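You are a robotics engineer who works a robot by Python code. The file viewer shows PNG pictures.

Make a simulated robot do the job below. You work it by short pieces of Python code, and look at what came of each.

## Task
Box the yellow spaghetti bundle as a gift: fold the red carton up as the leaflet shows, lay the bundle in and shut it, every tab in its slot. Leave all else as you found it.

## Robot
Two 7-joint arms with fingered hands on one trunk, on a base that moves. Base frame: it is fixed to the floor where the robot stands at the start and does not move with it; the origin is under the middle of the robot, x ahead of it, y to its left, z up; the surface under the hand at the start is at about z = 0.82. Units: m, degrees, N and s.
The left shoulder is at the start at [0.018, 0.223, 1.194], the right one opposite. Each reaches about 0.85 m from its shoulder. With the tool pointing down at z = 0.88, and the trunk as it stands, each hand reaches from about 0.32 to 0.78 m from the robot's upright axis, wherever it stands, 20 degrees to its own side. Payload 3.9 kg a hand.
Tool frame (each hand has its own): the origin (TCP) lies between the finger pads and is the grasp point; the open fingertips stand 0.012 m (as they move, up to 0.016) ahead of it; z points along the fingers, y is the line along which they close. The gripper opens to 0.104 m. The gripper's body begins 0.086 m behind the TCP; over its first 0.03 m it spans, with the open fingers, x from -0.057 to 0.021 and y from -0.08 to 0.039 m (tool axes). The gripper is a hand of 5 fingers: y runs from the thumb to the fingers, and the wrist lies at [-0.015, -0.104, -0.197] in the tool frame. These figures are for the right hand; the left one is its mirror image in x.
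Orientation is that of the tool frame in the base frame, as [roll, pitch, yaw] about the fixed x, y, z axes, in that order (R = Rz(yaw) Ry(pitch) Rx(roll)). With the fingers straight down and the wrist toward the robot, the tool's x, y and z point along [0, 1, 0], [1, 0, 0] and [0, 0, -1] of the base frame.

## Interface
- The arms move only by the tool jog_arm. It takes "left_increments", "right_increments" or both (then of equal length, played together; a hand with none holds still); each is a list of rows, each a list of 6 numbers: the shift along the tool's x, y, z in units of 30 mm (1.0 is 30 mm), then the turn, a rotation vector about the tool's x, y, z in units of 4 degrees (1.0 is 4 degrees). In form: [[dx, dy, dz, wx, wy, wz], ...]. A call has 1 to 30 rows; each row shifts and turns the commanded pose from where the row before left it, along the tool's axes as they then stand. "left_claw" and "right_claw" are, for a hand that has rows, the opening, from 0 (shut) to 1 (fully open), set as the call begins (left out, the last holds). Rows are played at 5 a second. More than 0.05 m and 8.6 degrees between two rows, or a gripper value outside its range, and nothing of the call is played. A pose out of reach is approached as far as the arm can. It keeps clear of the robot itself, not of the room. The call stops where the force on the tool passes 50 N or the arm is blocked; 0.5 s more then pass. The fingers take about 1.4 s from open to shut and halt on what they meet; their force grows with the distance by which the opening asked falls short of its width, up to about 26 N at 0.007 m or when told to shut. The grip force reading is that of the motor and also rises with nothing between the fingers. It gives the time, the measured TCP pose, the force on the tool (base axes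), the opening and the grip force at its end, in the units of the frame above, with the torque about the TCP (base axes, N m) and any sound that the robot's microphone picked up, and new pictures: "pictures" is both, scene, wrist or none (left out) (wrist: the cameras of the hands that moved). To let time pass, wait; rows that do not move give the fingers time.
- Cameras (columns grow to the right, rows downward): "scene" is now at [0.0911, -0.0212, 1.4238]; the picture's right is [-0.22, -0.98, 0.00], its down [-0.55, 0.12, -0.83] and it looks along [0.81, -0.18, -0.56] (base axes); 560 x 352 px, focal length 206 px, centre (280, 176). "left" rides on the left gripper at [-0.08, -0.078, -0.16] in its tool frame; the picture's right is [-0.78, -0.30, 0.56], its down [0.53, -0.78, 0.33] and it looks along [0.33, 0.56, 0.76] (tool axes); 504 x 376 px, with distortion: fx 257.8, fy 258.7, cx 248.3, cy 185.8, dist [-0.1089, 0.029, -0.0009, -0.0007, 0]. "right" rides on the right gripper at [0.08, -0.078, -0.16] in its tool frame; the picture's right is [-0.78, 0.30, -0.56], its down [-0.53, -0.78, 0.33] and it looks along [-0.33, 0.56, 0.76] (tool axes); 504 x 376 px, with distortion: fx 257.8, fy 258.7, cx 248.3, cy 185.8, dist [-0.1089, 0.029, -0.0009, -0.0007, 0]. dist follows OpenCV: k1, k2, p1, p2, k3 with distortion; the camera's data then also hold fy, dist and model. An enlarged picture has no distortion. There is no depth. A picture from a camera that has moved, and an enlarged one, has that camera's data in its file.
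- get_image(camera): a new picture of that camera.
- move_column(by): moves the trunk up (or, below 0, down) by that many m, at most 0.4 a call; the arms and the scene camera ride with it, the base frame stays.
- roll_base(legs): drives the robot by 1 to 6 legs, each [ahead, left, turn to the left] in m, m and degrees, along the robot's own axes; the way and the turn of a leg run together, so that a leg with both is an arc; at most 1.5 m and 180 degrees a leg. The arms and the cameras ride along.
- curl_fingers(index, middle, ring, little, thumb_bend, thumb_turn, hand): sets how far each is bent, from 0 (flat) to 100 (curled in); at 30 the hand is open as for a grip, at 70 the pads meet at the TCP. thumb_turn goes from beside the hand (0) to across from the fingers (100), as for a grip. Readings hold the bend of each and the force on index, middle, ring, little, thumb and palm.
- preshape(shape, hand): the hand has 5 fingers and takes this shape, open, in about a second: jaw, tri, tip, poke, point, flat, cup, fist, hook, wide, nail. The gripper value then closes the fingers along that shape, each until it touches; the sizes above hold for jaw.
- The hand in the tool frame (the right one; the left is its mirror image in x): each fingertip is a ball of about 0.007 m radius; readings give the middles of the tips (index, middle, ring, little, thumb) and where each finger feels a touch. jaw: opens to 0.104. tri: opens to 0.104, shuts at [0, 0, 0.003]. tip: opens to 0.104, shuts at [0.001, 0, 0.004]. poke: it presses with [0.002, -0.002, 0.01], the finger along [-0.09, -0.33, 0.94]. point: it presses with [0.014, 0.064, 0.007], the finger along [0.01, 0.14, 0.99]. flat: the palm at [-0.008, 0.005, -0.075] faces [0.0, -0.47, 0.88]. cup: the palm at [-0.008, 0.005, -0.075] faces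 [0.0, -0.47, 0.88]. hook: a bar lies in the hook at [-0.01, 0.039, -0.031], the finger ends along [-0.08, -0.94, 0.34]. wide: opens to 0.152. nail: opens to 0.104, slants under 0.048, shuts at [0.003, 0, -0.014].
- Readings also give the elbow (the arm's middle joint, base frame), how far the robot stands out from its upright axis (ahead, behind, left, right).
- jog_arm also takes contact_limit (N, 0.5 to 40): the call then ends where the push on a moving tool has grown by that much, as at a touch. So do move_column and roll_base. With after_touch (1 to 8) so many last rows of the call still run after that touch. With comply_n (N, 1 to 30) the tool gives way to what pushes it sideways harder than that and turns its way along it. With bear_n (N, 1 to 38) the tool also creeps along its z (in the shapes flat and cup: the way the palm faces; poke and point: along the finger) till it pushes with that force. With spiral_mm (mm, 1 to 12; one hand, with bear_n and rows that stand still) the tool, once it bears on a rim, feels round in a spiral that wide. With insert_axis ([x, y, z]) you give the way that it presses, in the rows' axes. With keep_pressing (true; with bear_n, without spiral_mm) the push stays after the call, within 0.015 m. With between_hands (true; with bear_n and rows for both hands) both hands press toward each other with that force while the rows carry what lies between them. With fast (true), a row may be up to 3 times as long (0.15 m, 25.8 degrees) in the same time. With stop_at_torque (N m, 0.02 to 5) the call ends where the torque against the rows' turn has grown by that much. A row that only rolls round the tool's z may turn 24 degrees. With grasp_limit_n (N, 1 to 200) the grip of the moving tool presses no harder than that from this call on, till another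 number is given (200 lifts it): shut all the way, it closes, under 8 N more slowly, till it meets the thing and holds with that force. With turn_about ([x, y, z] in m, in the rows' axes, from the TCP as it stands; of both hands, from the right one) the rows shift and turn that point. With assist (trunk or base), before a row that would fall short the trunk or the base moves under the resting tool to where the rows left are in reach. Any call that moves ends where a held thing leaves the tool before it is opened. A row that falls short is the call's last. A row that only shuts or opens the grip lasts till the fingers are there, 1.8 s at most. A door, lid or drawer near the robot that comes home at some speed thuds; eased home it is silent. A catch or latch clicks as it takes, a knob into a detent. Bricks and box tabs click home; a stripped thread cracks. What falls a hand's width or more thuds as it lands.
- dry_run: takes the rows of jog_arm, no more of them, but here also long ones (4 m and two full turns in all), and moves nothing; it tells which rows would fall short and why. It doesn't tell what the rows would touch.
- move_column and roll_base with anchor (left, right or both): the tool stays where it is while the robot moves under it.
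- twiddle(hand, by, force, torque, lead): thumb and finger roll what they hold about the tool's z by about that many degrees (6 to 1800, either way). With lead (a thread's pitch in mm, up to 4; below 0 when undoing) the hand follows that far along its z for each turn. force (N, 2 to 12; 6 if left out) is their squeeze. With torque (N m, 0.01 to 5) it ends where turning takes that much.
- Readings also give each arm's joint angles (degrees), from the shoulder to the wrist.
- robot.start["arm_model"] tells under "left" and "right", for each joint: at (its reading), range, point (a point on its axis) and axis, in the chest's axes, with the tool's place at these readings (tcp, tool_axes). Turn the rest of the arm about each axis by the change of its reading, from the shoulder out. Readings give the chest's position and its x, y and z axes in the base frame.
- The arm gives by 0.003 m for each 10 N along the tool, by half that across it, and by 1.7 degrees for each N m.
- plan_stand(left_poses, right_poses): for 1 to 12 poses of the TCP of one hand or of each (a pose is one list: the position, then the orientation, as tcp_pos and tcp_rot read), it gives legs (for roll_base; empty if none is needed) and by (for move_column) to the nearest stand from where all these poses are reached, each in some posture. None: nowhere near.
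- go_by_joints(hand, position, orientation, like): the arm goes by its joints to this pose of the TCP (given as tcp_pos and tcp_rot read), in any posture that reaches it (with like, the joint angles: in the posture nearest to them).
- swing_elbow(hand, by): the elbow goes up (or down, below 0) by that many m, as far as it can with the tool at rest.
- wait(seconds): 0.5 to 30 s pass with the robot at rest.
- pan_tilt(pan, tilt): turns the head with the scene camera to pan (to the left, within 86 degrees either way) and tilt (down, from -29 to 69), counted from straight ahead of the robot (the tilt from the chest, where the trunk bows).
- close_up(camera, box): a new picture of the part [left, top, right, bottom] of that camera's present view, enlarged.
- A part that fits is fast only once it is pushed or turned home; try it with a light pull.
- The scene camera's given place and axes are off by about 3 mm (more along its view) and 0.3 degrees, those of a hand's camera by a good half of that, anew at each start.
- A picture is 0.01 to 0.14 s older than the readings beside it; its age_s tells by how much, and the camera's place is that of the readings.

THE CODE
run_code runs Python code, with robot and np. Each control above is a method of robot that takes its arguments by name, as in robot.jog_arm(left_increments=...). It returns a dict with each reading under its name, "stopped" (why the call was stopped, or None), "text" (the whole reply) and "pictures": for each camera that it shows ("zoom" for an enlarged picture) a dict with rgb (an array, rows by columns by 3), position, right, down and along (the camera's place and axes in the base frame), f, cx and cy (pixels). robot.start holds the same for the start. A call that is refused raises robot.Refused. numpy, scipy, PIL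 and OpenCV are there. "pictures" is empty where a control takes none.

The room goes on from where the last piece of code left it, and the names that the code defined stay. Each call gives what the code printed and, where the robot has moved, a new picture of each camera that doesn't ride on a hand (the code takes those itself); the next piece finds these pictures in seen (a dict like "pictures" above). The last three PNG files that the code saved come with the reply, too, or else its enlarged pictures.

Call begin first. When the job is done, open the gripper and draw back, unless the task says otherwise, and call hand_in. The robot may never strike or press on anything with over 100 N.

Request:
begin()

```text
The code runs in /workdir/runs/start0.
t: 0.0
left_tcp_pos: [0.3455, 0.1278, 0.9296]
left_tcp_rot: [180.0, -0.1, 90.0]
left_force: [-0.3, 0.0, -0.1]
left_torque: [0.01, 0.0, 0.04]
left_finger_gap: 0.1036
left_gripper_force: 0.1
left_shape: jaw
left_bend: [30.0, 30.0, 30.0, 30.0, 30.0, 97.0]
left_finger forces: [0.0, 0.1, 0.0, 0.0, 0.0, 0.0]
left_fingertips: [[-0.0055, 0.0574, 0.0032], [0.0105, 0.0586, 0.0042], [0.0282, 0.0603, 0.0001], [0.0431, 0.0568, -0.0189], [-0.0002, -0.0583, 0.0022]]
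left_joint angles: [10.0, -3.2, -19.3, 141.5, -12.9, -114.7, 10.3]
left_elbow: [0.0814, 0.1954, 0.8731]
right_tcp_pos: [0.4484, -0.2285, 1.1394]
right_tcp_rot: [-179.9, -0.1, 89.9]
right_force: [-0.1, -0.1, -0.1]
right_torque: [-0.02, 0.03, 0.0]
right_finger_gap: 0.1037
right_gripper_force: 0.1
right_shape: jaw
right_bend: [30.0, 30.0, 30.0, 30.0, 30.0, 97.0]
right_finger forces: [0.1, 0.0, 0.1, 0.0, 0.0, 0.0]
right_fingertips: [[0.0066, 0.0572, 0.0038], [-0.0112, 0.0586, 0.0046], [-0.0277, 0.0603, -0.0005], [-0.044, 0.0572, -0.0187], [0.0001, -0.0592, 0.0018]]
right_joint angles: [96.3, 57.0, -66.9, 118.6, -107.0, 94.0, -122.5]
right_elbow: [0.2086, -0.4903, 1.2165]
trunk travel left (down, up): [-0.309, 0.083]
robot x, y, heading: [0.002, -0.0026, 0.1]
stands out: [0.524, 0.362, 0.279, 0.563]
chest position: [-0.0212, -0.0017, 1.1939]
chest axes: [[0.9997, 0.0, -0.0264], [0.0, 1.0, 0.0012], [0.0264, -0.0012, 0.9996]]
head pan, tilt: [-12.6, 32.7]
at 0 s; pictures: scene
```

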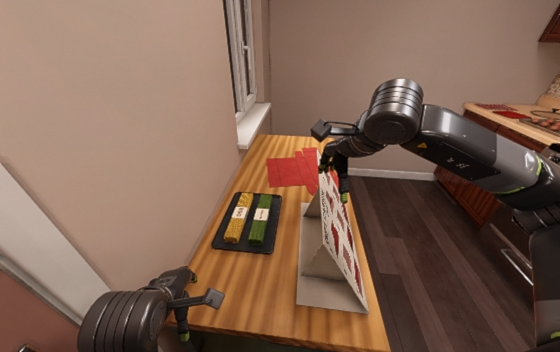

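```python
from PIL import Image
import json
print(robot.start.keys())
print(robot.start['arm_model'])
def sv(p,name,scale=1):
    im=Image.fromarray(p['rgb'])
    if scale!=1: im=im.resize((int(im.width*scale),int(im.height*scale)),Image.LANCZOS)
    im.save(name)
r=robot.close_up(camera='scene',box=[190,120,400,330]); sv(r['pictures']['zoom'],'a.png')
print({k:v for k,v in r['pictures']['zoom'].items() if k!='rgb'}, r['pictures']['zoom']['rgb'].shape)
r=robot.get_image(camera='left'); sv(r['pictures']['left'],'b.png',1.5)
r=robot.get_image(camera='right'); sv(r['pictures']['right'],'c.png',1.5)
print({k:v for k,v in r['pictures']['right'].items() if k!='rgb'})
print(r.keys())
```

```text
dict_keys(['stopped', 'text', 't', 'left_tcp_pos', 'left_tcp_rot', 'left_force', 'left_torque', 'left_finger_gap', 'left_gripper_force', 'left_shape', 'left_bend', 'left_finger forces', 'left_fingertips', 'left_joint angles', 'left_elbow', 'right_tcp_pos', 'right_tcp_rot', 'right_force', 'right_torque', 'right_finger_gap', 'right_gripper_force', 'right_shape', 'right_bend', 'right_finger forces', 'right_fingertips', 'right_joint angles', 'right_elbow', 'trunk travel left (down, up)', 'robot x, y, heading', 'stands out', 'chest position', 'chest axes', 'head pan, tilt', 'pictures', 'arm_model'])
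{'left': {'at': [10.04, -3.15, -19.34, 141.5, -12.94, -114.66, 10.33], 'range': [[-66.0, 170.0], [-23.0, 147.0], [-147.0, 147.0], [2.0, 144.0], [-164.0, 164.0], [-115.0, 115.0], [-172.0, 172.0]], 'point': [[0.0397, 0.155, 0.0004], [0.0397, 0.2245, 0.0003], [0.0568, 0.219, -0.0963], [0.1153, 0.1995, -0.3181], [0.1746, 0.178, -0.242], [0.2651, 0.1447, -0.0603], [0.2993, 0.1447, -0.1034]], 'axis': [[0.0, -1.0, 0.0012], [0.9846, 0.0002, 0.1746], [-0.1744, 0.0562, 0.9831], [-0.3352, -0.9421, -0.0056], [-0.44, 0.1618, -0.8833], [-0.1402, -0.984, -0.1104], [-0.6226, 0.0009, 0.7826]], 'slides': [False, False, False, False, False, False, False], 'tcp': [0.3746, 0.1295, -0.2547], 'tool_axes': [[-0.0001, 1.0, -0.0012], [0.9997, 0.0002, 0.0262], [0.0262, -0.0012, -0.9997]]}, 'right': {'at': [96.27, 57.03, -66.91, 118.62, -107.05, 93.97, -122.46], 'range': [[-66.0, 170.0], [-23.0, 147.0], [-147.0, 147.0], [2.0, 144.0], [-164.0, 164.0], [-115.0, 115.0], [-172.0, 172.0]], 'point': [[0.0397, -0.1521, 0.0008], [0.0397, -0.2216, 0.0009], [0.0928, -0.304, 0.0068], [0.2314, -0.4864, 0.0302], [0.2843, -0.4149, 0.0732], [0.3617, -0.2418, 0.1527], [0.3959, -0.2418, 0.1097]], 'axis': [[0.0, -1.0, 0.0012], [0.1094, -0.0012, -0.994], [0.5409, -0.8389, 0.0606], [-0.4277, -0.2123, 0.8786], [0.3767, 0.8417, 0.3868], [-0.6602, 0.5368, -0.5253], [0.6221, -0.001, -0.7829]], 'slides': [False, False, False, False, False, False, False], 'tcp': [0.4712, -0.227, -0.0418], 'tool_axes': [[0.0008, 1.0, -0.0006], [0.9997, -0.0008, 0.0256], [0.0256, -0.0006, -0.9997]]}}
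{'position': array([ 0.0911, -0.0212,  1.4238]), 'right': array([-0.2176, -0.976 ,  0.0046]), 'down': array([-0.5498,  0.1187, -0.8268]), 'along': array([ 0.8064, -0.1824, -0.5625]), 'f': 344.6, 'cx': 254.9, 'cy': 93.9, 'age_s': 0.045} (352, 560, 3)
{'position': array([ 0.371 , -0.1499,  1.2989]), 'right': array([ 0.2941, -0.778 ,  0.5553]), 'down': array([-0.7776, -0.5326, -0.3342]), 'along': array([ 0.5557, -0.3335, -0.7615]), 'f': 257.8, 'cx': 248.3, 'cy': 185.8, 'fy': 258.7, 'dist': array([-0.1089,  0.029 , -0.0009, -0.0007,  0.    ]), 'model': 'radial', 'age_s': 0.047}
dict_keys(['stopped', 'text', 'taken', 'pictures'])
at 0 s; pictures: a.png, b.png, c.png
```

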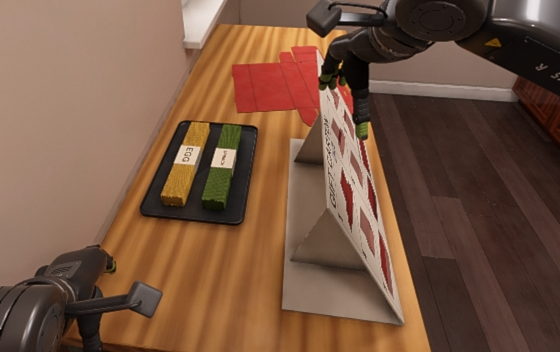

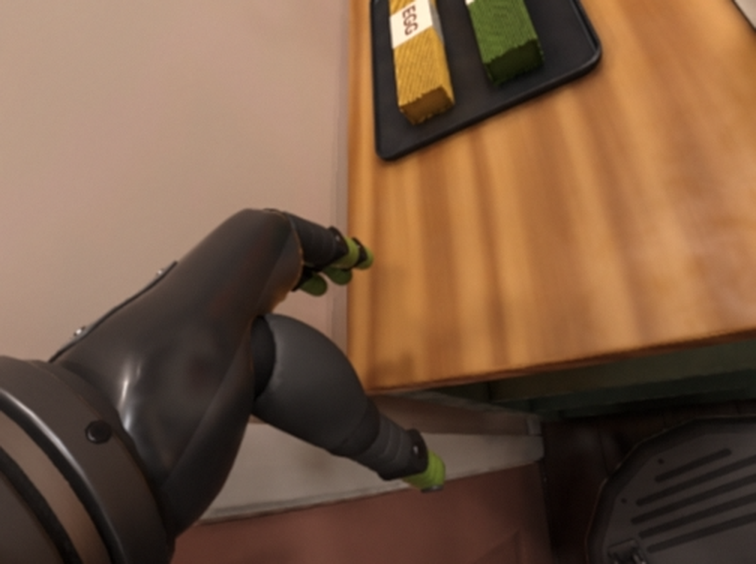

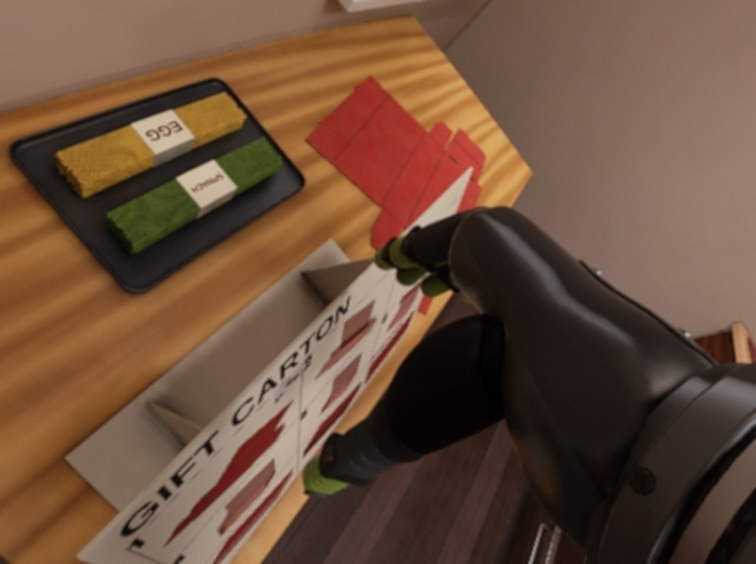

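```python
import cv2
from scipy.spatial.transform import Rotation as Rot
def ray(p,u,v):
    if 'dist' in p and p['dist'] is not None:
        K=np.array([[p['f'],0,p['cx']],[0,p.get('fy',p['f']),p['cy']],[0,0,1]])
        x,y=cv2.undistortPoints(np.array([[[u,v]]],float),K,np.array(p['dist'],float))[0,0]
    else:
        x,y=(u-p['cx'])/p['f'],(v-p['cy'])/p['f']
    d=np.array(p['along'])+x*np.array(p['right'])+y*np.array(p['down'])
    return np.array(p['position'],float),d/np.linalg.norm(d)
def hit(p,u,v,z=0.82):
    o,d=ray(p,u,v); return o+d*(z-o[2])/d[2]
def proj(p,P):
    P=np.atleast_2d(np.array(P,float))-np.array(p['position'])
    c=np.stack([P@np.array(p['right']),P@np.array(p['down']),P@np.array(p['along'])],1)
    x=c[:,0]/c[:,2];y=c[:,1]/c[:,2]
    if 'dist' in p and p['dist'] is not None:
        k1,k2,p1,p2,k3=p['dist']; r2=x*x+y*y; s=1+k1*r2+k2*r2**2+k3*r2**3
        x,y=x*s+2*p1*x*y+p2*(r2+2*x*x), y*s+p1*(r2+2*y*y)+2*p2*x*y
    return np.stack([p['f']*x+p['cx'],p.get('fy',p['f'])*y+p['cy']],1)
np.set_printoptions(precision=4,suppress=True,linewidth=150)
p=robot.start['pictures']['scene']
for n,uv in dict(tfl=(258,134),tfr=(335,137),tnr=(391,352),tnl=(166,323),tray1=(212,249),tray2=(272,254),tray3=(282,195),tray4=(235,192),c1=(266,158),c2=(269,187),l1=(296,305),l2=(368,313),l3=(301,203)).items():
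    print(n,hit(p,*uv))
ims=[]
for pan,tilt in [(-60,35),(-86,55),(60,40)]:
    r=robot.pan_tilt(pan=pan,tilt=tilt); sv(r['pictures']['scene'],f'p{pan}.png',1.5)
```

```text
tfl [ 1.5344 -0.1778  0.82  ]
tfr [ 1.3638 -0.7169  0.82  ]
tnr [ 0.1951 -0.3106  0.82  ]
tnl [0.3699 0.2105 0.82  ]
tray1 [0.5721 0.1073 0.82  ]
tray2 [ 0.5088 -0.0897  0.82  ]
tray3 [ 0.8032 -0.1922  0.82  ]
tray4 [0.8713 0.0177 0.82  ]
c1 [ 1.1614 -0.1767  0.82  ]
c2 [ 0.8756 -0.1444  0.82  ]
l1 [ 0.3394 -0.1239  0.82  ]
l2 [ 0.2796 -0.3043  0.82  ]
l3 [ 0.7321 -0.2612  0.82  ]
at 6 s; pictures: scene, p-60.png, p-86.png, p60.png
```

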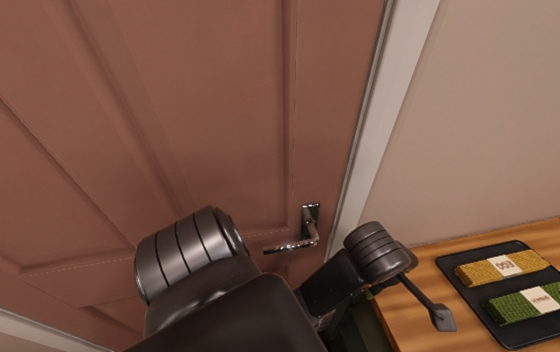

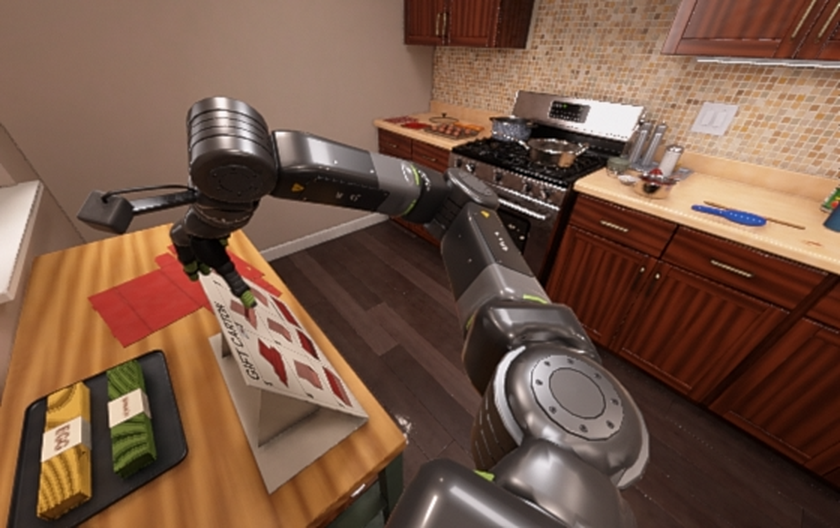

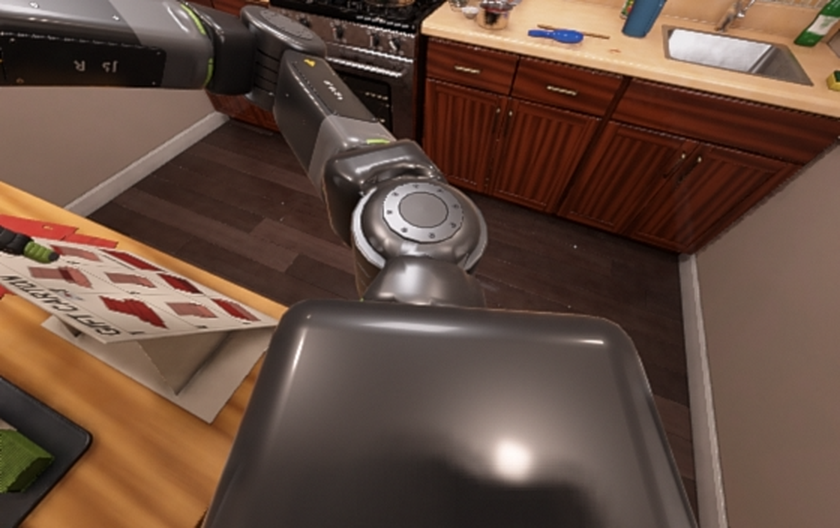

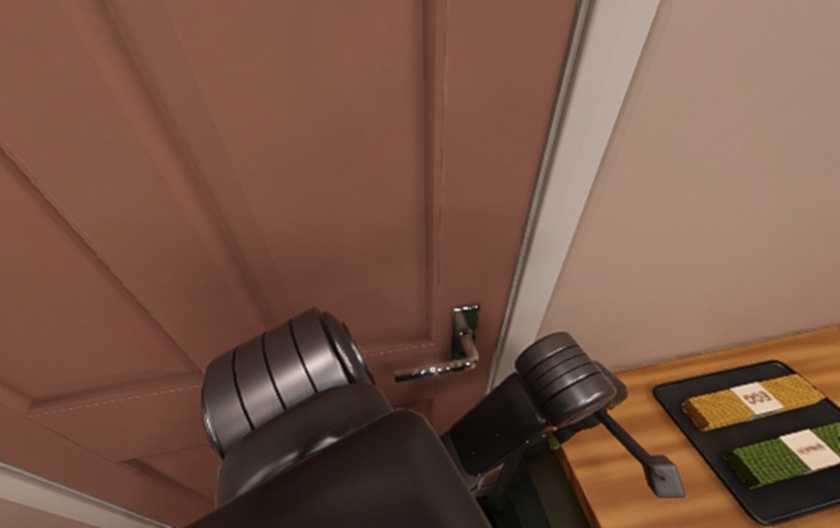

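```python
r=robot.pan_tilt(pan=-86,tilt=55); p=r['pictures']['scene']
TH=np.radians(-18.3); U=np.array([np.cos(TH),np.sin(TH),0]); V=np.array([-np.sin(TH),np.cos(TH),0])
def uvw(P): return np.array([P@U,P@V,P[2]])
for n,uv in dict(cabcorner=(682,255),cab2=(555,215),cab3=(490,195),far=(228,117),farwall=(80,212),back=(700,500),back2=(686,330)).items():
    P=hit(p,uv[0]/1.5,uv[1]/1.5,0.0); print(n,P,uvw(P))
for n,uv in dict(ctr=(422,28),ctr2=(838,116)).items():
    P=hit(p,uv[0]/1.5,uv[1]/1.5,0.9); print(n,P,uvw(P))
p=robot.start['pictures']['scene']
for n,uv in dict(tfl=(258,134),tfr=(335,137),tnr=(391,352),tnl=(166,323),tray1=(212,249),tray2=(272,254),tray3=(282,195),tray4=(235,192),c1=(266,158),c2=(269,187),l1=(296,305),l2=(368,313),l3=(301,203)).items():
    print(n,uvw(hit(p,*uv)))
r=robot.pan_tilt(pan=-40,tilt=65); sv(r['pictures']['scene'],'a.png',1.5)
```

```text
cabcorner [-1.4641 -1.2468  0.    ] [-0.9986 -1.6434  0.    ]
cab2 [-0.7779 -1.4985  0.    ] [-0.268  -1.6669  0.    ]
cab3 [-0.3773 -1.6407  0.    ] [ 0.157  -1.6762  0.    ]
far [ 1.68   -2.3401  0.    ] [ 2.3298 -1.6943  0.    ]
farwall [ 2.105  -1.2413  0.    ] [ 2.3882 -0.5176  0.    ]
back [-1.0562 -0.0876 -0.    ] [-0.9753 -0.4148 -0.    ]
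back2 [-1.289  -0.7701  0.    ] [-0.982  -1.1359  0.    ]
ctr [ 0.0992 -1.6219  0.9   ] [ 0.6034 -1.5087  0.9   ]
ctr2 [-1.2469 -1.1025  0.9   ] [-0.8377 -1.4383  0.9   ]
tfl [1.5126 0.313  0.82  ]
tfr [ 1.5199 -0.2524  0.82  ]
tnr [ 0.2827 -0.2337  0.82  ]
tnl [0.2851 0.316  0.82  ]
tray1 [0.5095 0.2815 0.82  ]
tray2 [0.5113 0.0746 0.82  ]
tray3 [0.8229 0.0697 0.82  ]
tray4 [0.8216 0.2904 0.82  ]
c1 [1.1582 0.1969 0.82  ]
c2 [0.8766 0.1378 0.82  ]
l1 [ 0.3611 -0.0111  0.82  ]
l2 [ 0.361  -0.2011  0.82  ]
l3 [ 0.7771 -0.0181  0.82  ]
at 10 s; pictures: scene, a.png
```

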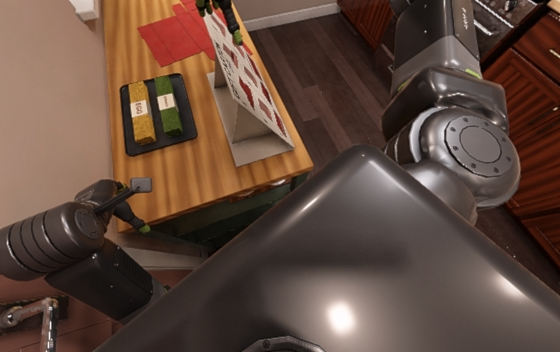

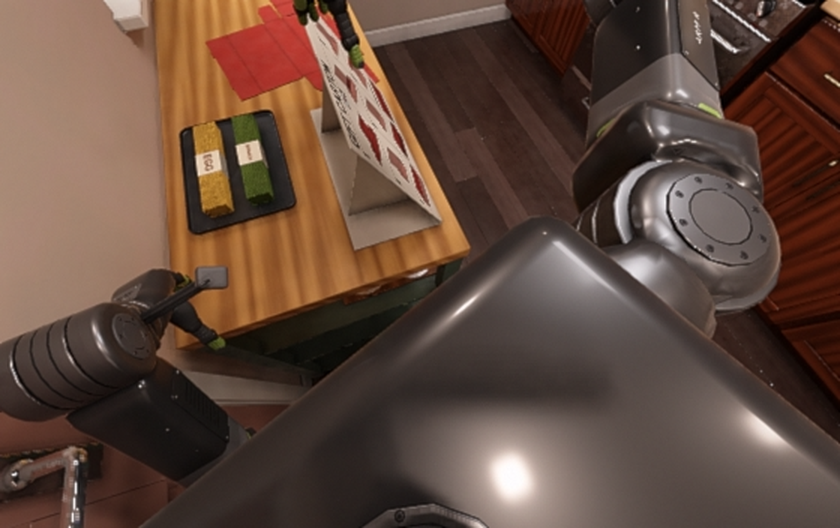

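```python
r=robot.move_column(by=0.06); print(r['stopped'], r['left_tcp_pos'], r['right_tcp_pos'])
r=robot.pan_tilt(pan=0,tilt=35)
r=robot.roll_base(legs=[[-0.33,0,0]]); print(r['stopped'], r['robot x, y, heading'])
# go along -v by 0.75
d=-0.75*V
r=robot.roll_base(legs=[[d[0],d[1],0]]); print(r['stopped'], r['robot x, y, heading'])
print(r['text'])
```

```text
None [0.3458, 0.1265, 0.9888] [0.4477, -0.2298, 1.1985]
None [-0.3289, 0.002, 0.0]
None [-0.555, -0.7224, 0.1]
t: 19.9
left_tcp_pos: [-0.2054, -0.5922, 0.9895]
left_tcp_rot: [-179.9, -0.1, 90.1]
left_force: [0.5, 0.7, 0.3]
left_torque: [-0.02, 0.03, -0.01]
left_finger_gap: 0.1036
left_gripper_force: 0.0
left_shape: jaw
left_bend: [30.0, 30.0, 30.0, 30.0, 30.0, 97.0]
left_finger forces: [0.0, 0.0, 0.0, 0.1, 0.0, 0.0]
left_fingertips: [[-0.0055, 0.0574, 0.0032], [0.0105, 0.0586, 0.0042], [0.0282, 0.0603, 0.0001], [0.0431, 0.0568, -0.0189], [-0.0002, -0.0583, 0.0022]]
left_joint angles: [8.9, -5.8, -17.5, 140.3, -14.4, -113.8, 7.1]
left_elbow: [-0.4733, -0.5387, 0.936]
right_tcp_pos: [-0.1028, -0.9473, 1.1991]
right_tcp_rot: [-179.9, 0.0, 90.1]
right_force: [-0.1, 0.8, 0.1]
right_torque: [-0.01, -0.02, 0.01]
right_finger_gap: 0.1037
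right_gripper_force: 0.1
right_shape: jaw
right_bend: [30.0, 30.0, 30.0, 30.0, 30.0, 97.0]
right_finger forces: [0.1, 0.0, 0.0, 0.1, 0.0, 0.0]
right_fingertips: [[0.0066, 0.0572, 0.0038], [-0.0112, 0.0586, 0.0046], [-0.0277, 0.0603, -0.0005], [-0.044, 0.0572, -0.0187], [0.0001, -0.0592, 0.0018]]
right_joint angles: [88.7, 54.4, -59.2, 117.2, -109.9, 97.8, -124.5]
right_elbow: [-0.3369, -1.1998, 1.2592]
trunk travel left (down, up): [-0.367, 0.024]
robot x, y, heading: [-0.555, -0.7224, 0.1]
stands out: [0.525, 0.321, 0.282, 0.556]
chest position: [-0.5796, -0.7207, 1.2531]
chest axes: [[1.0, 0.002, -0.0038], [-0.002, 1.0, 0.0003], [0.0038, -0.0003, 1.0]]
head pan, tilt: [-0.1, 35.1]
at 20 s; pictures: scene
```

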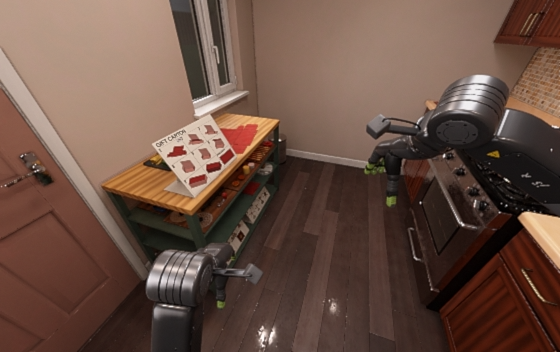

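```python
r=robot.roll_base(legs=[[0,0,71.6]]); print(r['stopped'], r['robot x, y, heading'])
r=robot.roll_base(legs=[[0,-0.87,0]]); print(r['stopped'], r['robot x, y, heading'])
b=np.array(r['robot x, y, heading']); print(uvw(np.array([b[0],b[1],0])))
```

```text
None [-0.5523, -0.7224, 70.3]
None [0.2711, -1.0115, 70.2]
[ 0.575  -0.8752  0.    ]
at 28 s; pictures: scene
```

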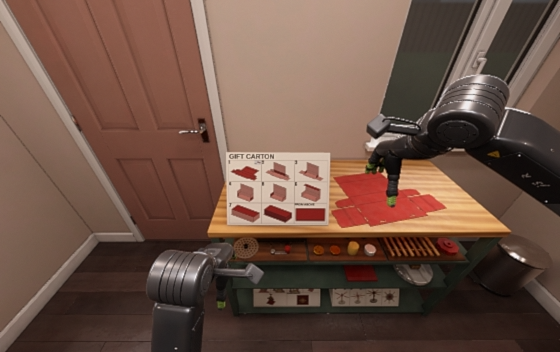

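```python
r=robot.close_up(camera='scene',box=[218,148,342,228]); sv(r['pictures']['zoom'],'a.png',2)
r=robot.close_up(camera='scene',box=[320,160,460,240]); sv(r['pictures']['zoom'],'b.png',2)
```

```text
at 28 s; pictures: a.png, b.png
```

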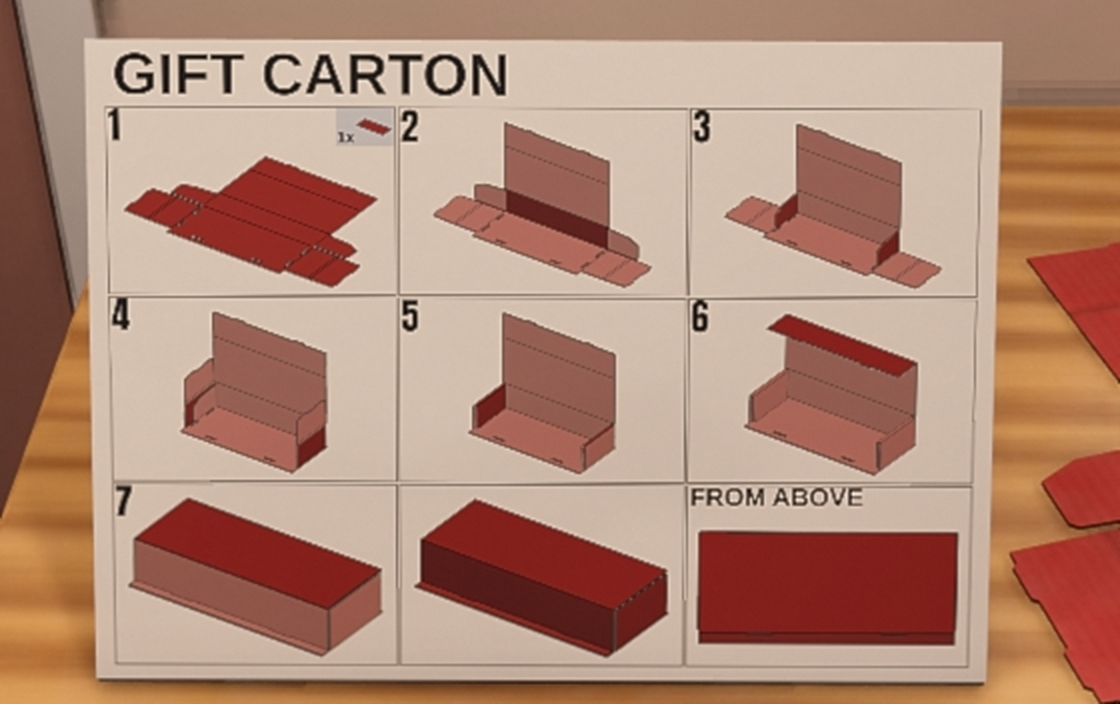

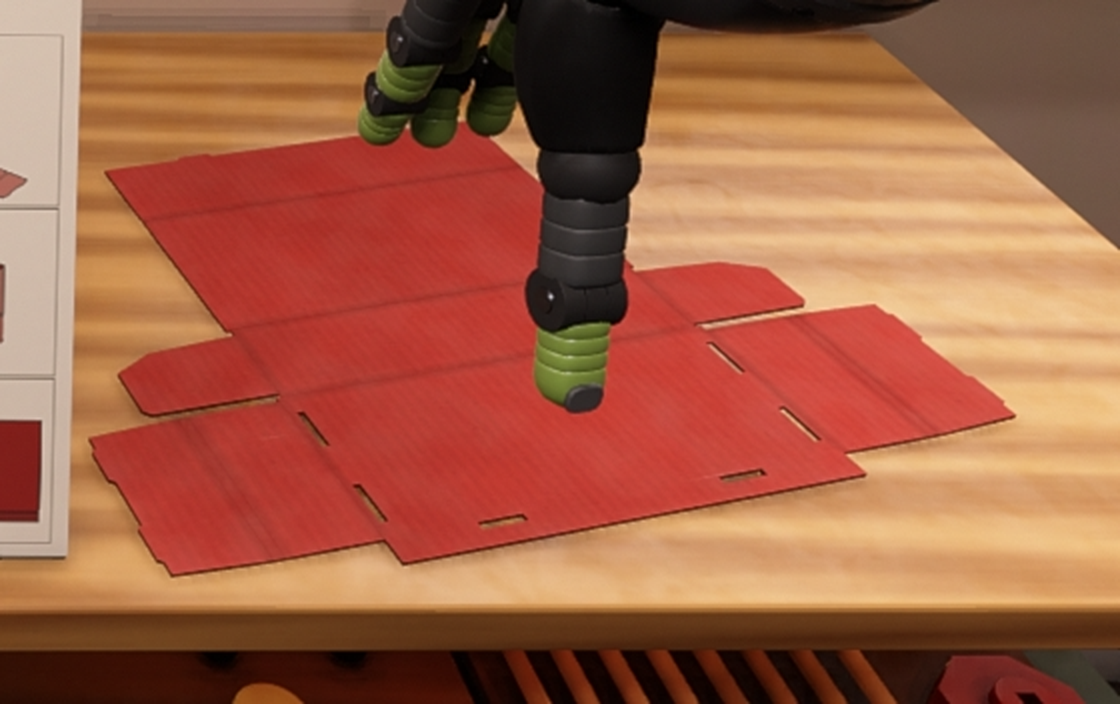

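```python
r=robot.roll_base(legs=[[0.12,0,0]]); print(r['stopped'], r['robot x, y, heading'])
p=r['pictures']['scene']; sv(p,'s.png',2)
```

```text
None [0.3086, -0.8974, 69.7]
at 30 s; pictures: scene, s.png
```

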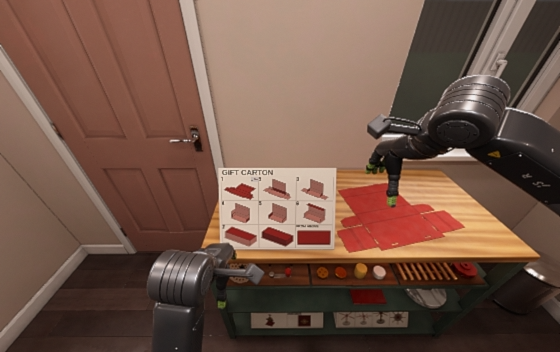

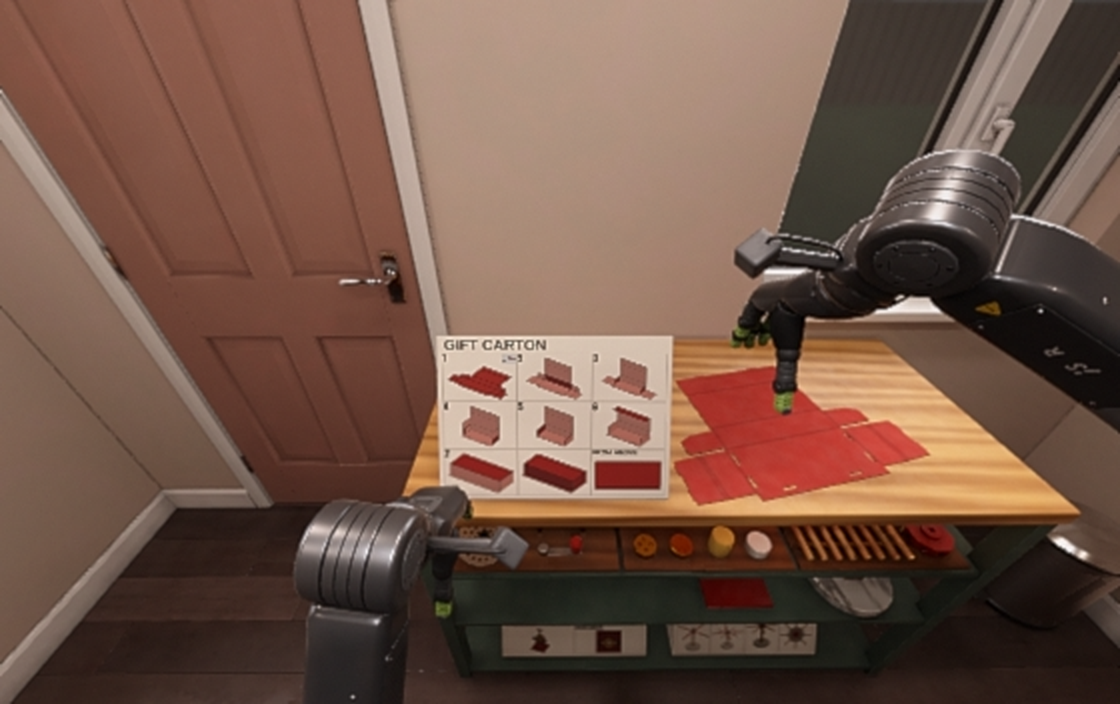

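```python
r=robot.close_up(camera='scene',box=[216,172,300,226]); sv(r['pictures']['zoom'],'a.png',2.2)
r=robot.close_up(camera='scene',box=[254,172,338,226]); sv(r['pictures']['zoom'],'b.png',2.2)
r=robot.close_up(camera='scene',box=[218,198,302,252]); sv(r['pictures']['zoom'],'c.png',2.2)
```

```text
at 30 s; pictures: a.png, b.png, c.png
```

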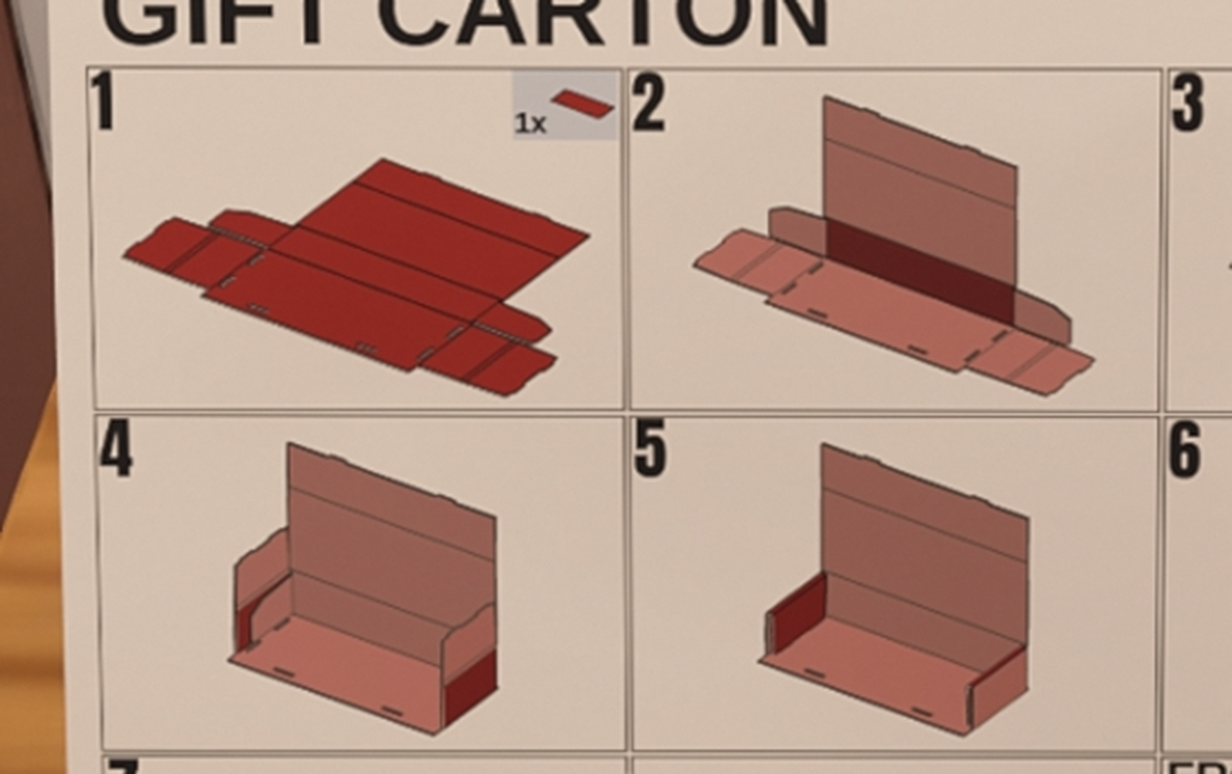

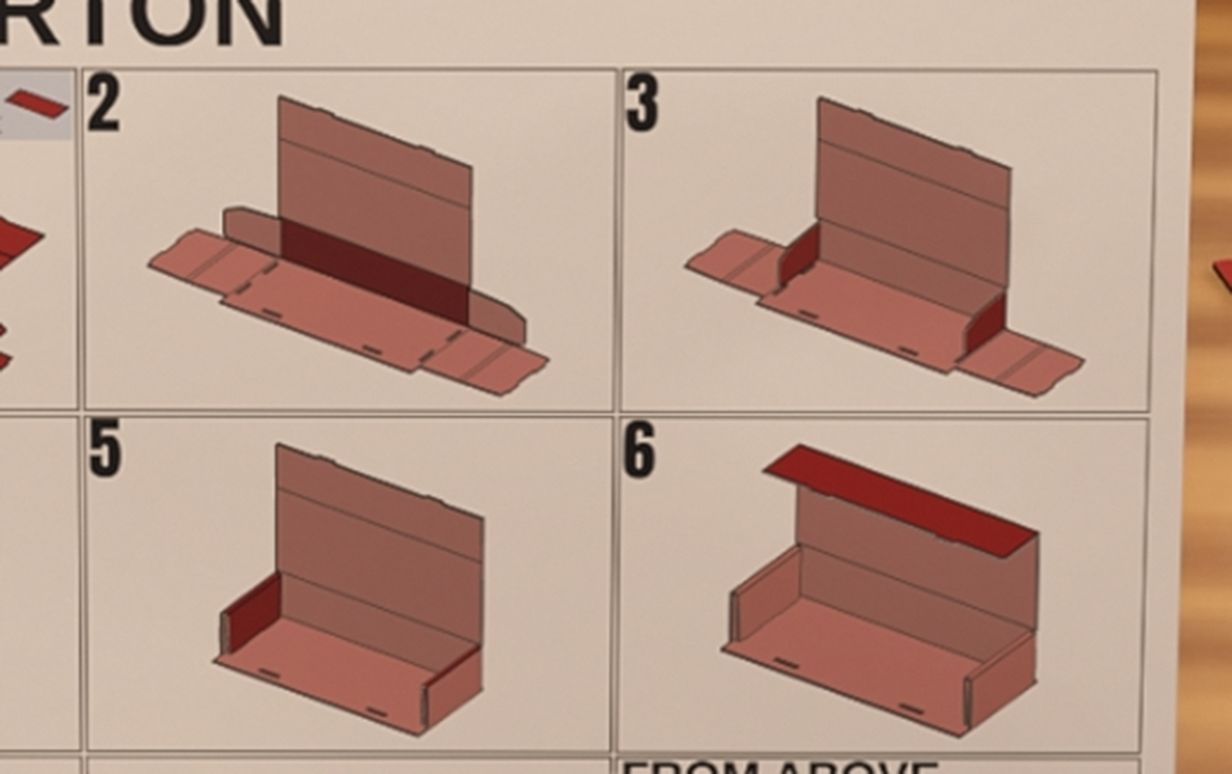

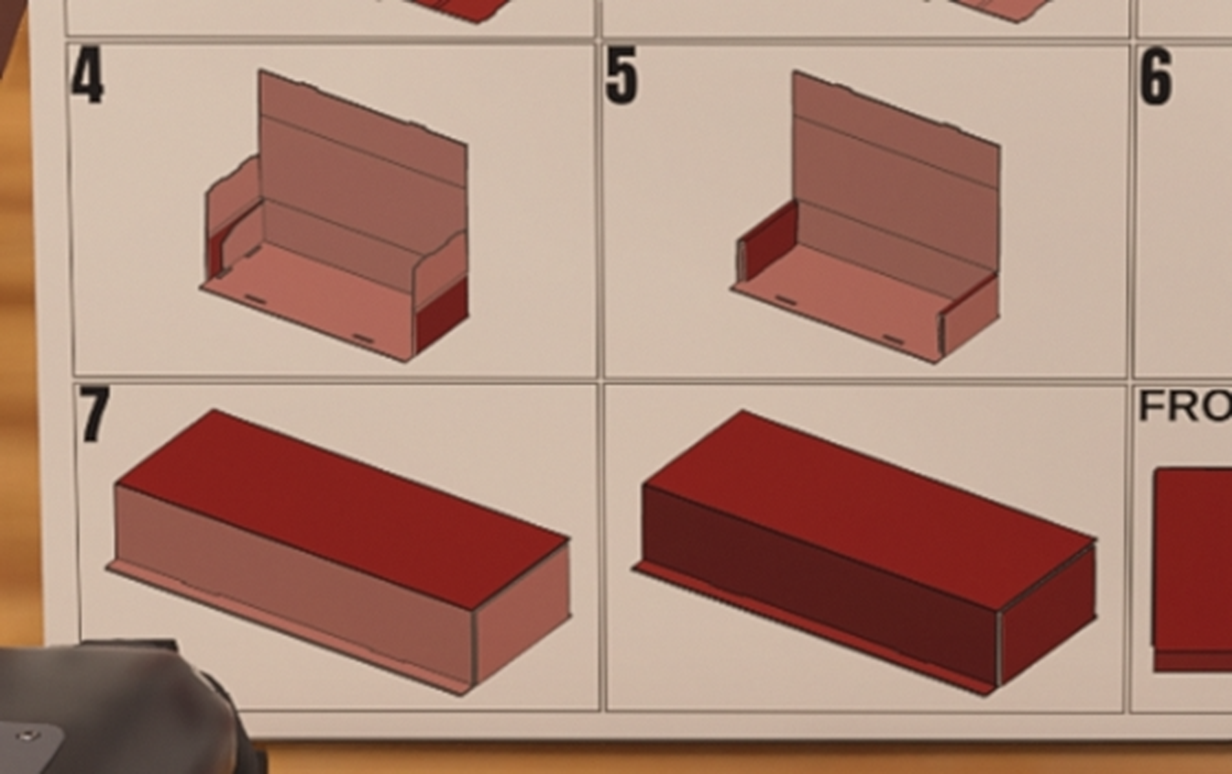

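```python
r=robot.roll_base(legs=[[0.0,-0.45,2]]); print(r['stopped'], r['robot x, y, heading'])
r=robot.pan_tilt(pan=0,tilt=45)
p=r['pictures']['scene']; sv(p,'s.png',2)
print(r['text'])
```

```text
None [0.7457, -1.0575, 71.7]
t: 34.6
left_tcp_pos: [0.733, -0.682, 0.9898]
left_tcp_rot: [-180.0, -0.1, 161.9]
left_force: [0.0, 0.8, 0.8]
left_torque: [-0.01, 0.0, -0.02]
left_finger_gap: 0.1036
left_gripper_force: 0.0
left_shape: jaw
left_bend: [30.0, 30.0, 30.0, 30.0, 30.0, 97.0]
left_finger forces: [0.1, 0.0, 0.0, 0.0, 0.0, 0.0]
left_fingertips: [[-0.0055, 0.0574, 0.0032], [0.0105, 0.0586, 0.0042], [0.0282, 0.0603, 0.0001], [0.0431, 0.0568, -0.0189], [-0.0002, -0.0583, 0.0022]]
left_joint angles: [8.9, -5.9, -17.6, 140.3, -14.5, -113.8, 7.1]
left_elbow: [0.5959, -0.9203, 0.9359]
right_tcp_pos: [1.1031, -0.697, 1.1988]
right_tcp_rot: [-179.9, -0.1, 161.9]
right_force: [-0.9, -0.7, -0.5]
right_torque: [0.0, -0.02, -0.07]
right_finger_gap: 0.1037
right_gripper_force: 0.0
right_shape: jaw
right_bend: [30.0, 30.0, 30.0, 30.0, 30.0, 97.0]
right_finger forces: [0.0, 0.0, 0.0, 0.0, 0.0, 0.0]
right_fingertips: [[0.0066, 0.0572, 0.0038], [-0.0112, 0.0586, 0.0046], [-0.0277, 0.0603, -0.0005], [-0.044, 0.0572, -0.0187], [0.0001, -0.0592, 0.0018]]
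right_joint angles: [88.6, 54.5, -59.1, 117.2, -109.9, 97.8, -124.5]
right_elbow: [1.2708, -0.9965, 1.2569]
trunk travel left (down, up): [-0.367, 0.024]
robot x, y, heading: [0.7458, -1.0575, 71.7]
stands out: [0.525, 0.321, 0.281, 0.557]
chest position: [0.7403, -1.0788, 1.2518]
chest axes: [[0.3112, 0.9504, -0.0034], [-0.9504, 0.3112, 0.0013], [0.0023, 0.0028, 1.0]]
head pan, tilt: [-0.1, 44.9]
at 35 s; pictures: scene, s.png
```

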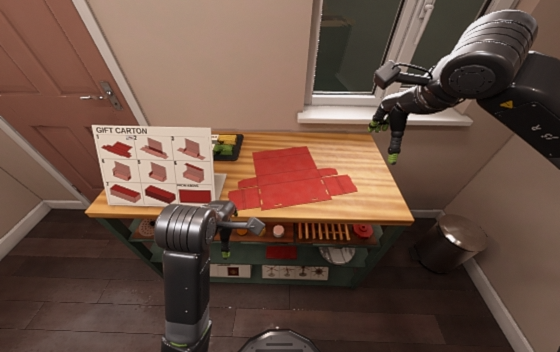

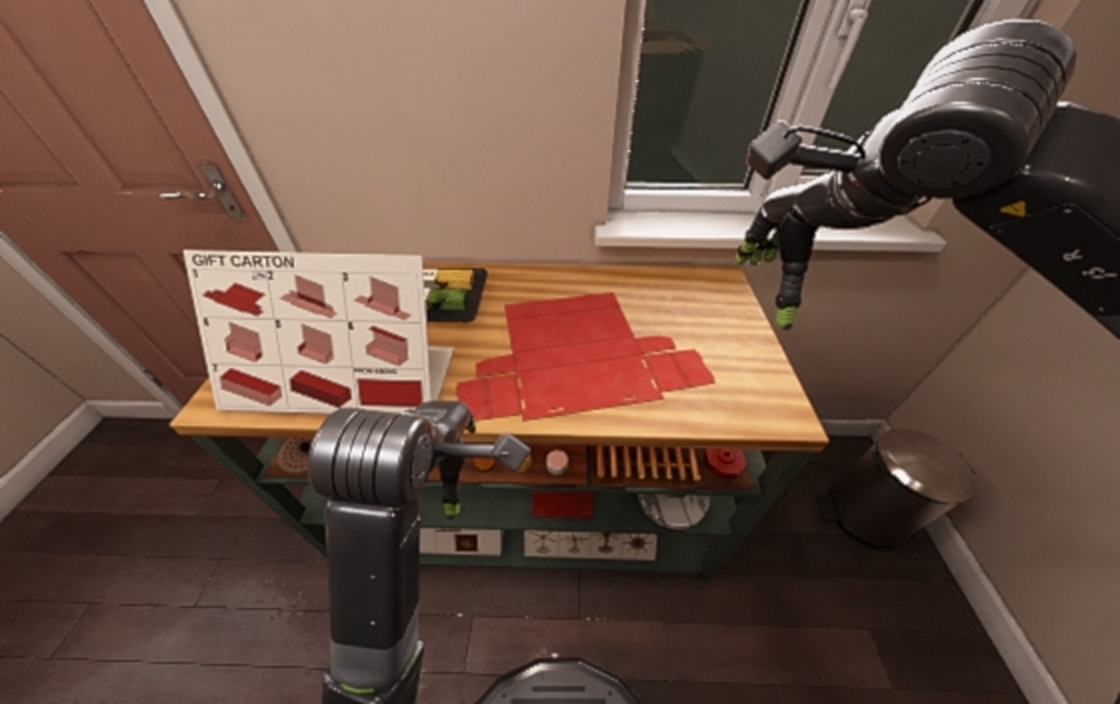

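```python
r=robot.close_up(camera='scene',box=[220,135,366,220]); pz=r['pictures']['zoom']; sv(pz,'a.png',2.5)
```

```text
at 35 s; pictures: a.png
```

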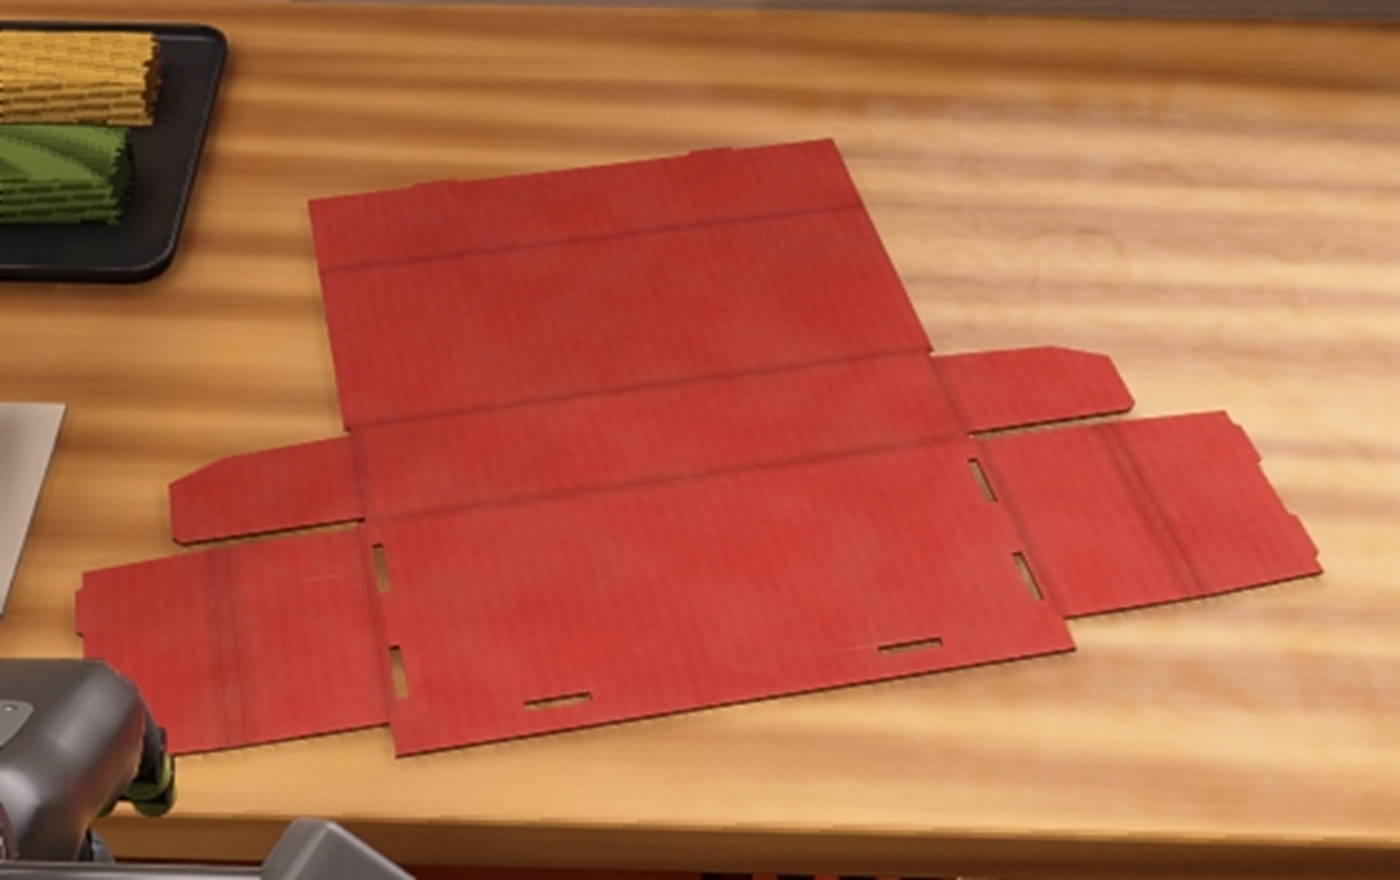

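```python
def H(p,u,v,s,z=0.822): return hit(p,(u+0.5)/s-0.5,(v+0.5)/s-0.5,z)
pts=dict(FL=(397,754),FR=(1076,648),BL=(360,521),BR=(968,437),lidL=(345,430),lidR=(932,350),frL=(320,272),frR=(865,205),topL=(309,201),topR=(832,139),
 earLtipB=(174,541),earLtipT=(169,485),earLch=(222,459),earRtipB=(1134,405),earRtipT=(1109,356),earRch=(1053,346),earRbaseT=(932,357),
 sRb=(1226,411),sRf=(1322,571),sRbase=(1063,616),sRc1=(1187,594),sRc2=(1207,591),sLb=(83,573),sLbase=(389,722),
 slotL1a=(378,545),slotL1b=(385,592),slotL2a=(395,647),slotL2b=(403,698),slotR1a=(974,459),slotR1b=(993,501),slotR2a=(1018,552),slotR2b=(1039,598),
 slotF1a=(525,705),slotF1b=(591,696),slotF2a=(879,651),slotF2b=(942,642),tabF1a=(416,184),tabF1b=(455,180),tabF2a=(690,152),tabF2b=(733,148),tabR1a=(1241,426),tabR1b=(1260,459),tabR2a=(1296,515),tabR2b=(1318,552),
 te1=(300,812),te2=(1399,840),tb1=(300,3),tb2=(1399,22),lf=(66,404),tray=(150,280))
W={k:H(pz,*v,2.5) for k,v in pts.items()}
O=(W['BL']+W['BR'])/2; ex=(W['FR']-W['FL']+W['BR']-W['BL']+W['topR']-W['topL']); ex/=np.linalg.norm(ex); ey=np.array([-ex[1],ex[0],0])
print(O,np.degrees(np.arctan2(ex[1],ex[0])),uvw(O))
for k,P in W.items(): print(k,np.round([(P-O)@ex*1000,(P-O)@ey*1000],1),uvw(P))
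```

```text
[ 1.0015 -0.4157  0.822 ] -7.467926442667169 [ 1.0814 -0.0802  0.822 ]
FL [-139.2 -126.4] [ 0.9684 -0.2306  0.822 ]
FR [ 144.1 -126.2] [ 1.2466 -0.1771  0.822 ]
BL [-139.9    0.3] [ 0.9439 -0.1063  0.822 ]
BR [139.9  -0.3] [ 1.2189 -0.0542  0.822 ]
lidL [-140.5   57.9] [ 0.9325 -0.0498  0.822 ]
lidR [142.  59.] [1.2097 0.0044 0.822 ]
frL [-141.1  171.5] [0.9106 0.0617 0.822 ]
frR [142.2 171.6] [1.1888 0.1151 0.822 ]
topL [-141.3  229.2] [0.8995 0.1183 0.822 ]
topR [141.  229.5] [1.1768 0.1717 0.822 ]
earLtipB [-221.     3.8] [ 0.8636 -0.1181  0.822 ]
earLtipT [-221.7   38. ] [ 0.8565 -0.0846  0.822 ]
earLch [-197.4   49.8] [ 0.8782 -0.0684  0.822 ]
earRtipB [222.8   5.3] [ 1.2992 -0.0332  0.822 ]
earRtipT [223.8  39.1] [1.2938 0.0002 0.822 ]
earRch [200.   50.8] [1.2683 0.0073 0.822 ]
earRbaseT [140.4  54.3] [ 1.2091 -0.0005  0.822 ]
sRb [263.2  -6.5] [ 1.3411 -0.0372  0.822 ]
sRf [ 263.2 -106.1] [ 1.3598 -0.135   0.822 ]
sRbase [ 144.9 -109. ] [ 1.2442 -0.16    0.822 ]
sRc1 [ 201.  -107.4] [ 1.299  -0.1479  0.822 ]
sRc2 [ 210.1 -107.4] [ 1.3079 -0.1463  0.822 ]
sLb [-260.3   -7.4] [ 0.8271 -0.1365  0.822 ]
sLbase [-140.5 -110.4] [ 0.9641 -0.215   0.822 ]
slotL1a [-133.8  -15.2] [ 0.9528 -0.1204  0.822 ]
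slotL1b [-134.   -42.4] [ 0.9578 -0.147   0.822 ]
slotL2a [-133.4  -72.8] [ 0.964  -0.1768  0.822 ]
slotL2b [-133.5  -99.5] [ 0.969  -0.2031  0.822 ]
slotR1a [138.1 -14.2] [ 1.2197 -0.0682  0.822 ]
slotR1b [137.9 -40.6] [ 1.2245 -0.0942  0.822 ]
slotR2a [138.5 -71.3] [ 1.2309 -0.1243  0.822 ]
slotR2b [138.4 -97.7] [ 1.2357 -0.1502  0.822 ]
slotF1a [ -85.4 -112.3] [ 1.0186 -0.2066  0.822 ]
slotF1b [ -58.3 -112.8] [ 1.0453 -0.202   0.822 ]
slotF2a [  63.4 -112.4] [ 1.1648 -0.1788  0.822 ]
slotF2b [  90.5 -112.8] [ 1.1915 -0.174   0.822 ]
tabF1a [-84.7 232.9] [0.9544 0.1326 0.822 ]
tabF1b [-64.  232.4] [0.9748 0.136  0.822 ]
tabF2a [ 63.2 232.7] [1.0997 0.1602 0.822 ]
tabF2b [ 86.6 231.8] [1.1229 0.1637 0.822 ]
tabR1a [265.9 -17.1] [ 1.3458 -0.047   0.822 ]
tabR1b [265.5 -38.5] [ 1.3494 -0.0682  0.822 ]
tabR2a [266.5 -73.7] [ 1.3569 -0.1025  0.822 ]
tabR2b [266.3 -95.7] [ 1.3609 -0.1242  0.822 ]
te1 [-179.4 -146.4] [ 0.9327 -0.2578  0.822 ]
te2 [ 231.5 -237.5] [ 1.3533 -0.27    0.822 ]
tb1 [-129.4  415.6] [0.8762 0.3037 0.822 ]
tb2 [494.7 275.9] [1.5154 0.2837 0.822 ]
lf [-266.8   99.4] [ 0.8007 -0.0327  0.822 ]
tray [-225.   181.3] [0.8263 0.0556 0.822 ]
at 35 s; pictures: none, as the robot has not moved
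```

```python
import time
S={}
def upd(r):
    for k,v in r.items():
        if k not in('pictures','text'): S[k]=v
    return r
def Rm(rpy): return Rot.from_euler('xyz',rpy,degrees=True).as_matrix()
def rpy(R): return Rot.from_matrix(R).as_euler('xyz',degrees=True)
def pose(h): return np.array(S[h+'_tcp_pos']),Rm(S[h+'_tcp_rot'])
def rv(axis,deg):
    a=np.array(axis,float); return Rot.from_rotvec(a/np.linalg.norm(a)*np.radians(deg)).as_matrix()
def rows_from(p,R,poses):
    out=[]
    for q,Q in poses:
        d=R.T@(q-p)/0.03; w=np.degrees(Rot.from_matrix(R.T@Q).as_rotvec())/4
        out.append([float(x) for x in np.r_[d,w]]); p,R=q,Q
    return out
def interp(p,R,q,Q,step=0.03,ang=6,n=None):
    w=Rot.from_matrix(R.T@Q).as_rotvec()
    if n is None: n=max(1,int(np.ceil(max(np.linalg.norm(q-p)/step,np.degrees(np.linalg.norm(w))/ang))))
    return [(p+(q-p)*i/n,R@Rot.from_rotvec(w*i/n).as_matrix()) for i in range(1,n+1)]
AM=robot.start['arm_model']
def fk(h,q):
    m=AM[h]; T=np.eye(4); pts=[]
    for i in range(7):
        a=np.array(m['axis'][i]); pt=np.array(m['point'][i])
        pts.append(T[:3,:3]@pt+T[:3,3])
        Ri=rv(a,q[i]-m['at'][i]); Ti=np.eye(4); Ti[:3,:3]=Ri; Ti[:3,3]=pt-Ri@pt; T=T@Ti
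    return T[:3,:3]@np.array(m['tcp'])+T[:3,3], T[:3,:3]@np.array(m['tool_axes']).T, np.array(pts)
def chest(): return np.array(S['chest position']),np.array(S['chest axes']).T
r=upd(robot.roll_base(legs=[[0.14,-0.10,0]])); print(r['stopped'], r['robot x, y, heading'])
c,C=chest()
for h in('left','right'):
    p,R,pts=fk(h,S[h+'_joint angles'])
    print(h,c+C@p,S[h+'_tcp_pos'],rpy(C@R),S[h+'_tcp_rot']); print(c+C@p, c+C.T@p)
```

```text
None [0.8941, -0.9536, 71.8]
left [ 0.8739 -0.5814  0.9914] [0.8757, -0.5829, 0.9891] [179.9212   0.024  161.8756] [179.9, -0.1, 161.9]
[ 0.8739 -0.5814  0.9914] [ 1.121  -1.2954  0.9935]
right [ 1.2438 -0.595   1.2007] [1.246, -0.596, 1.1993] [-179.9333   -0.0992  161.795 ] [-179.9, 0.0, 161.9]
[ 1.2438 -0.595   1.2007] [ 0.8138 -1.502   1.2027]
at 37 s; pictures: scene
```

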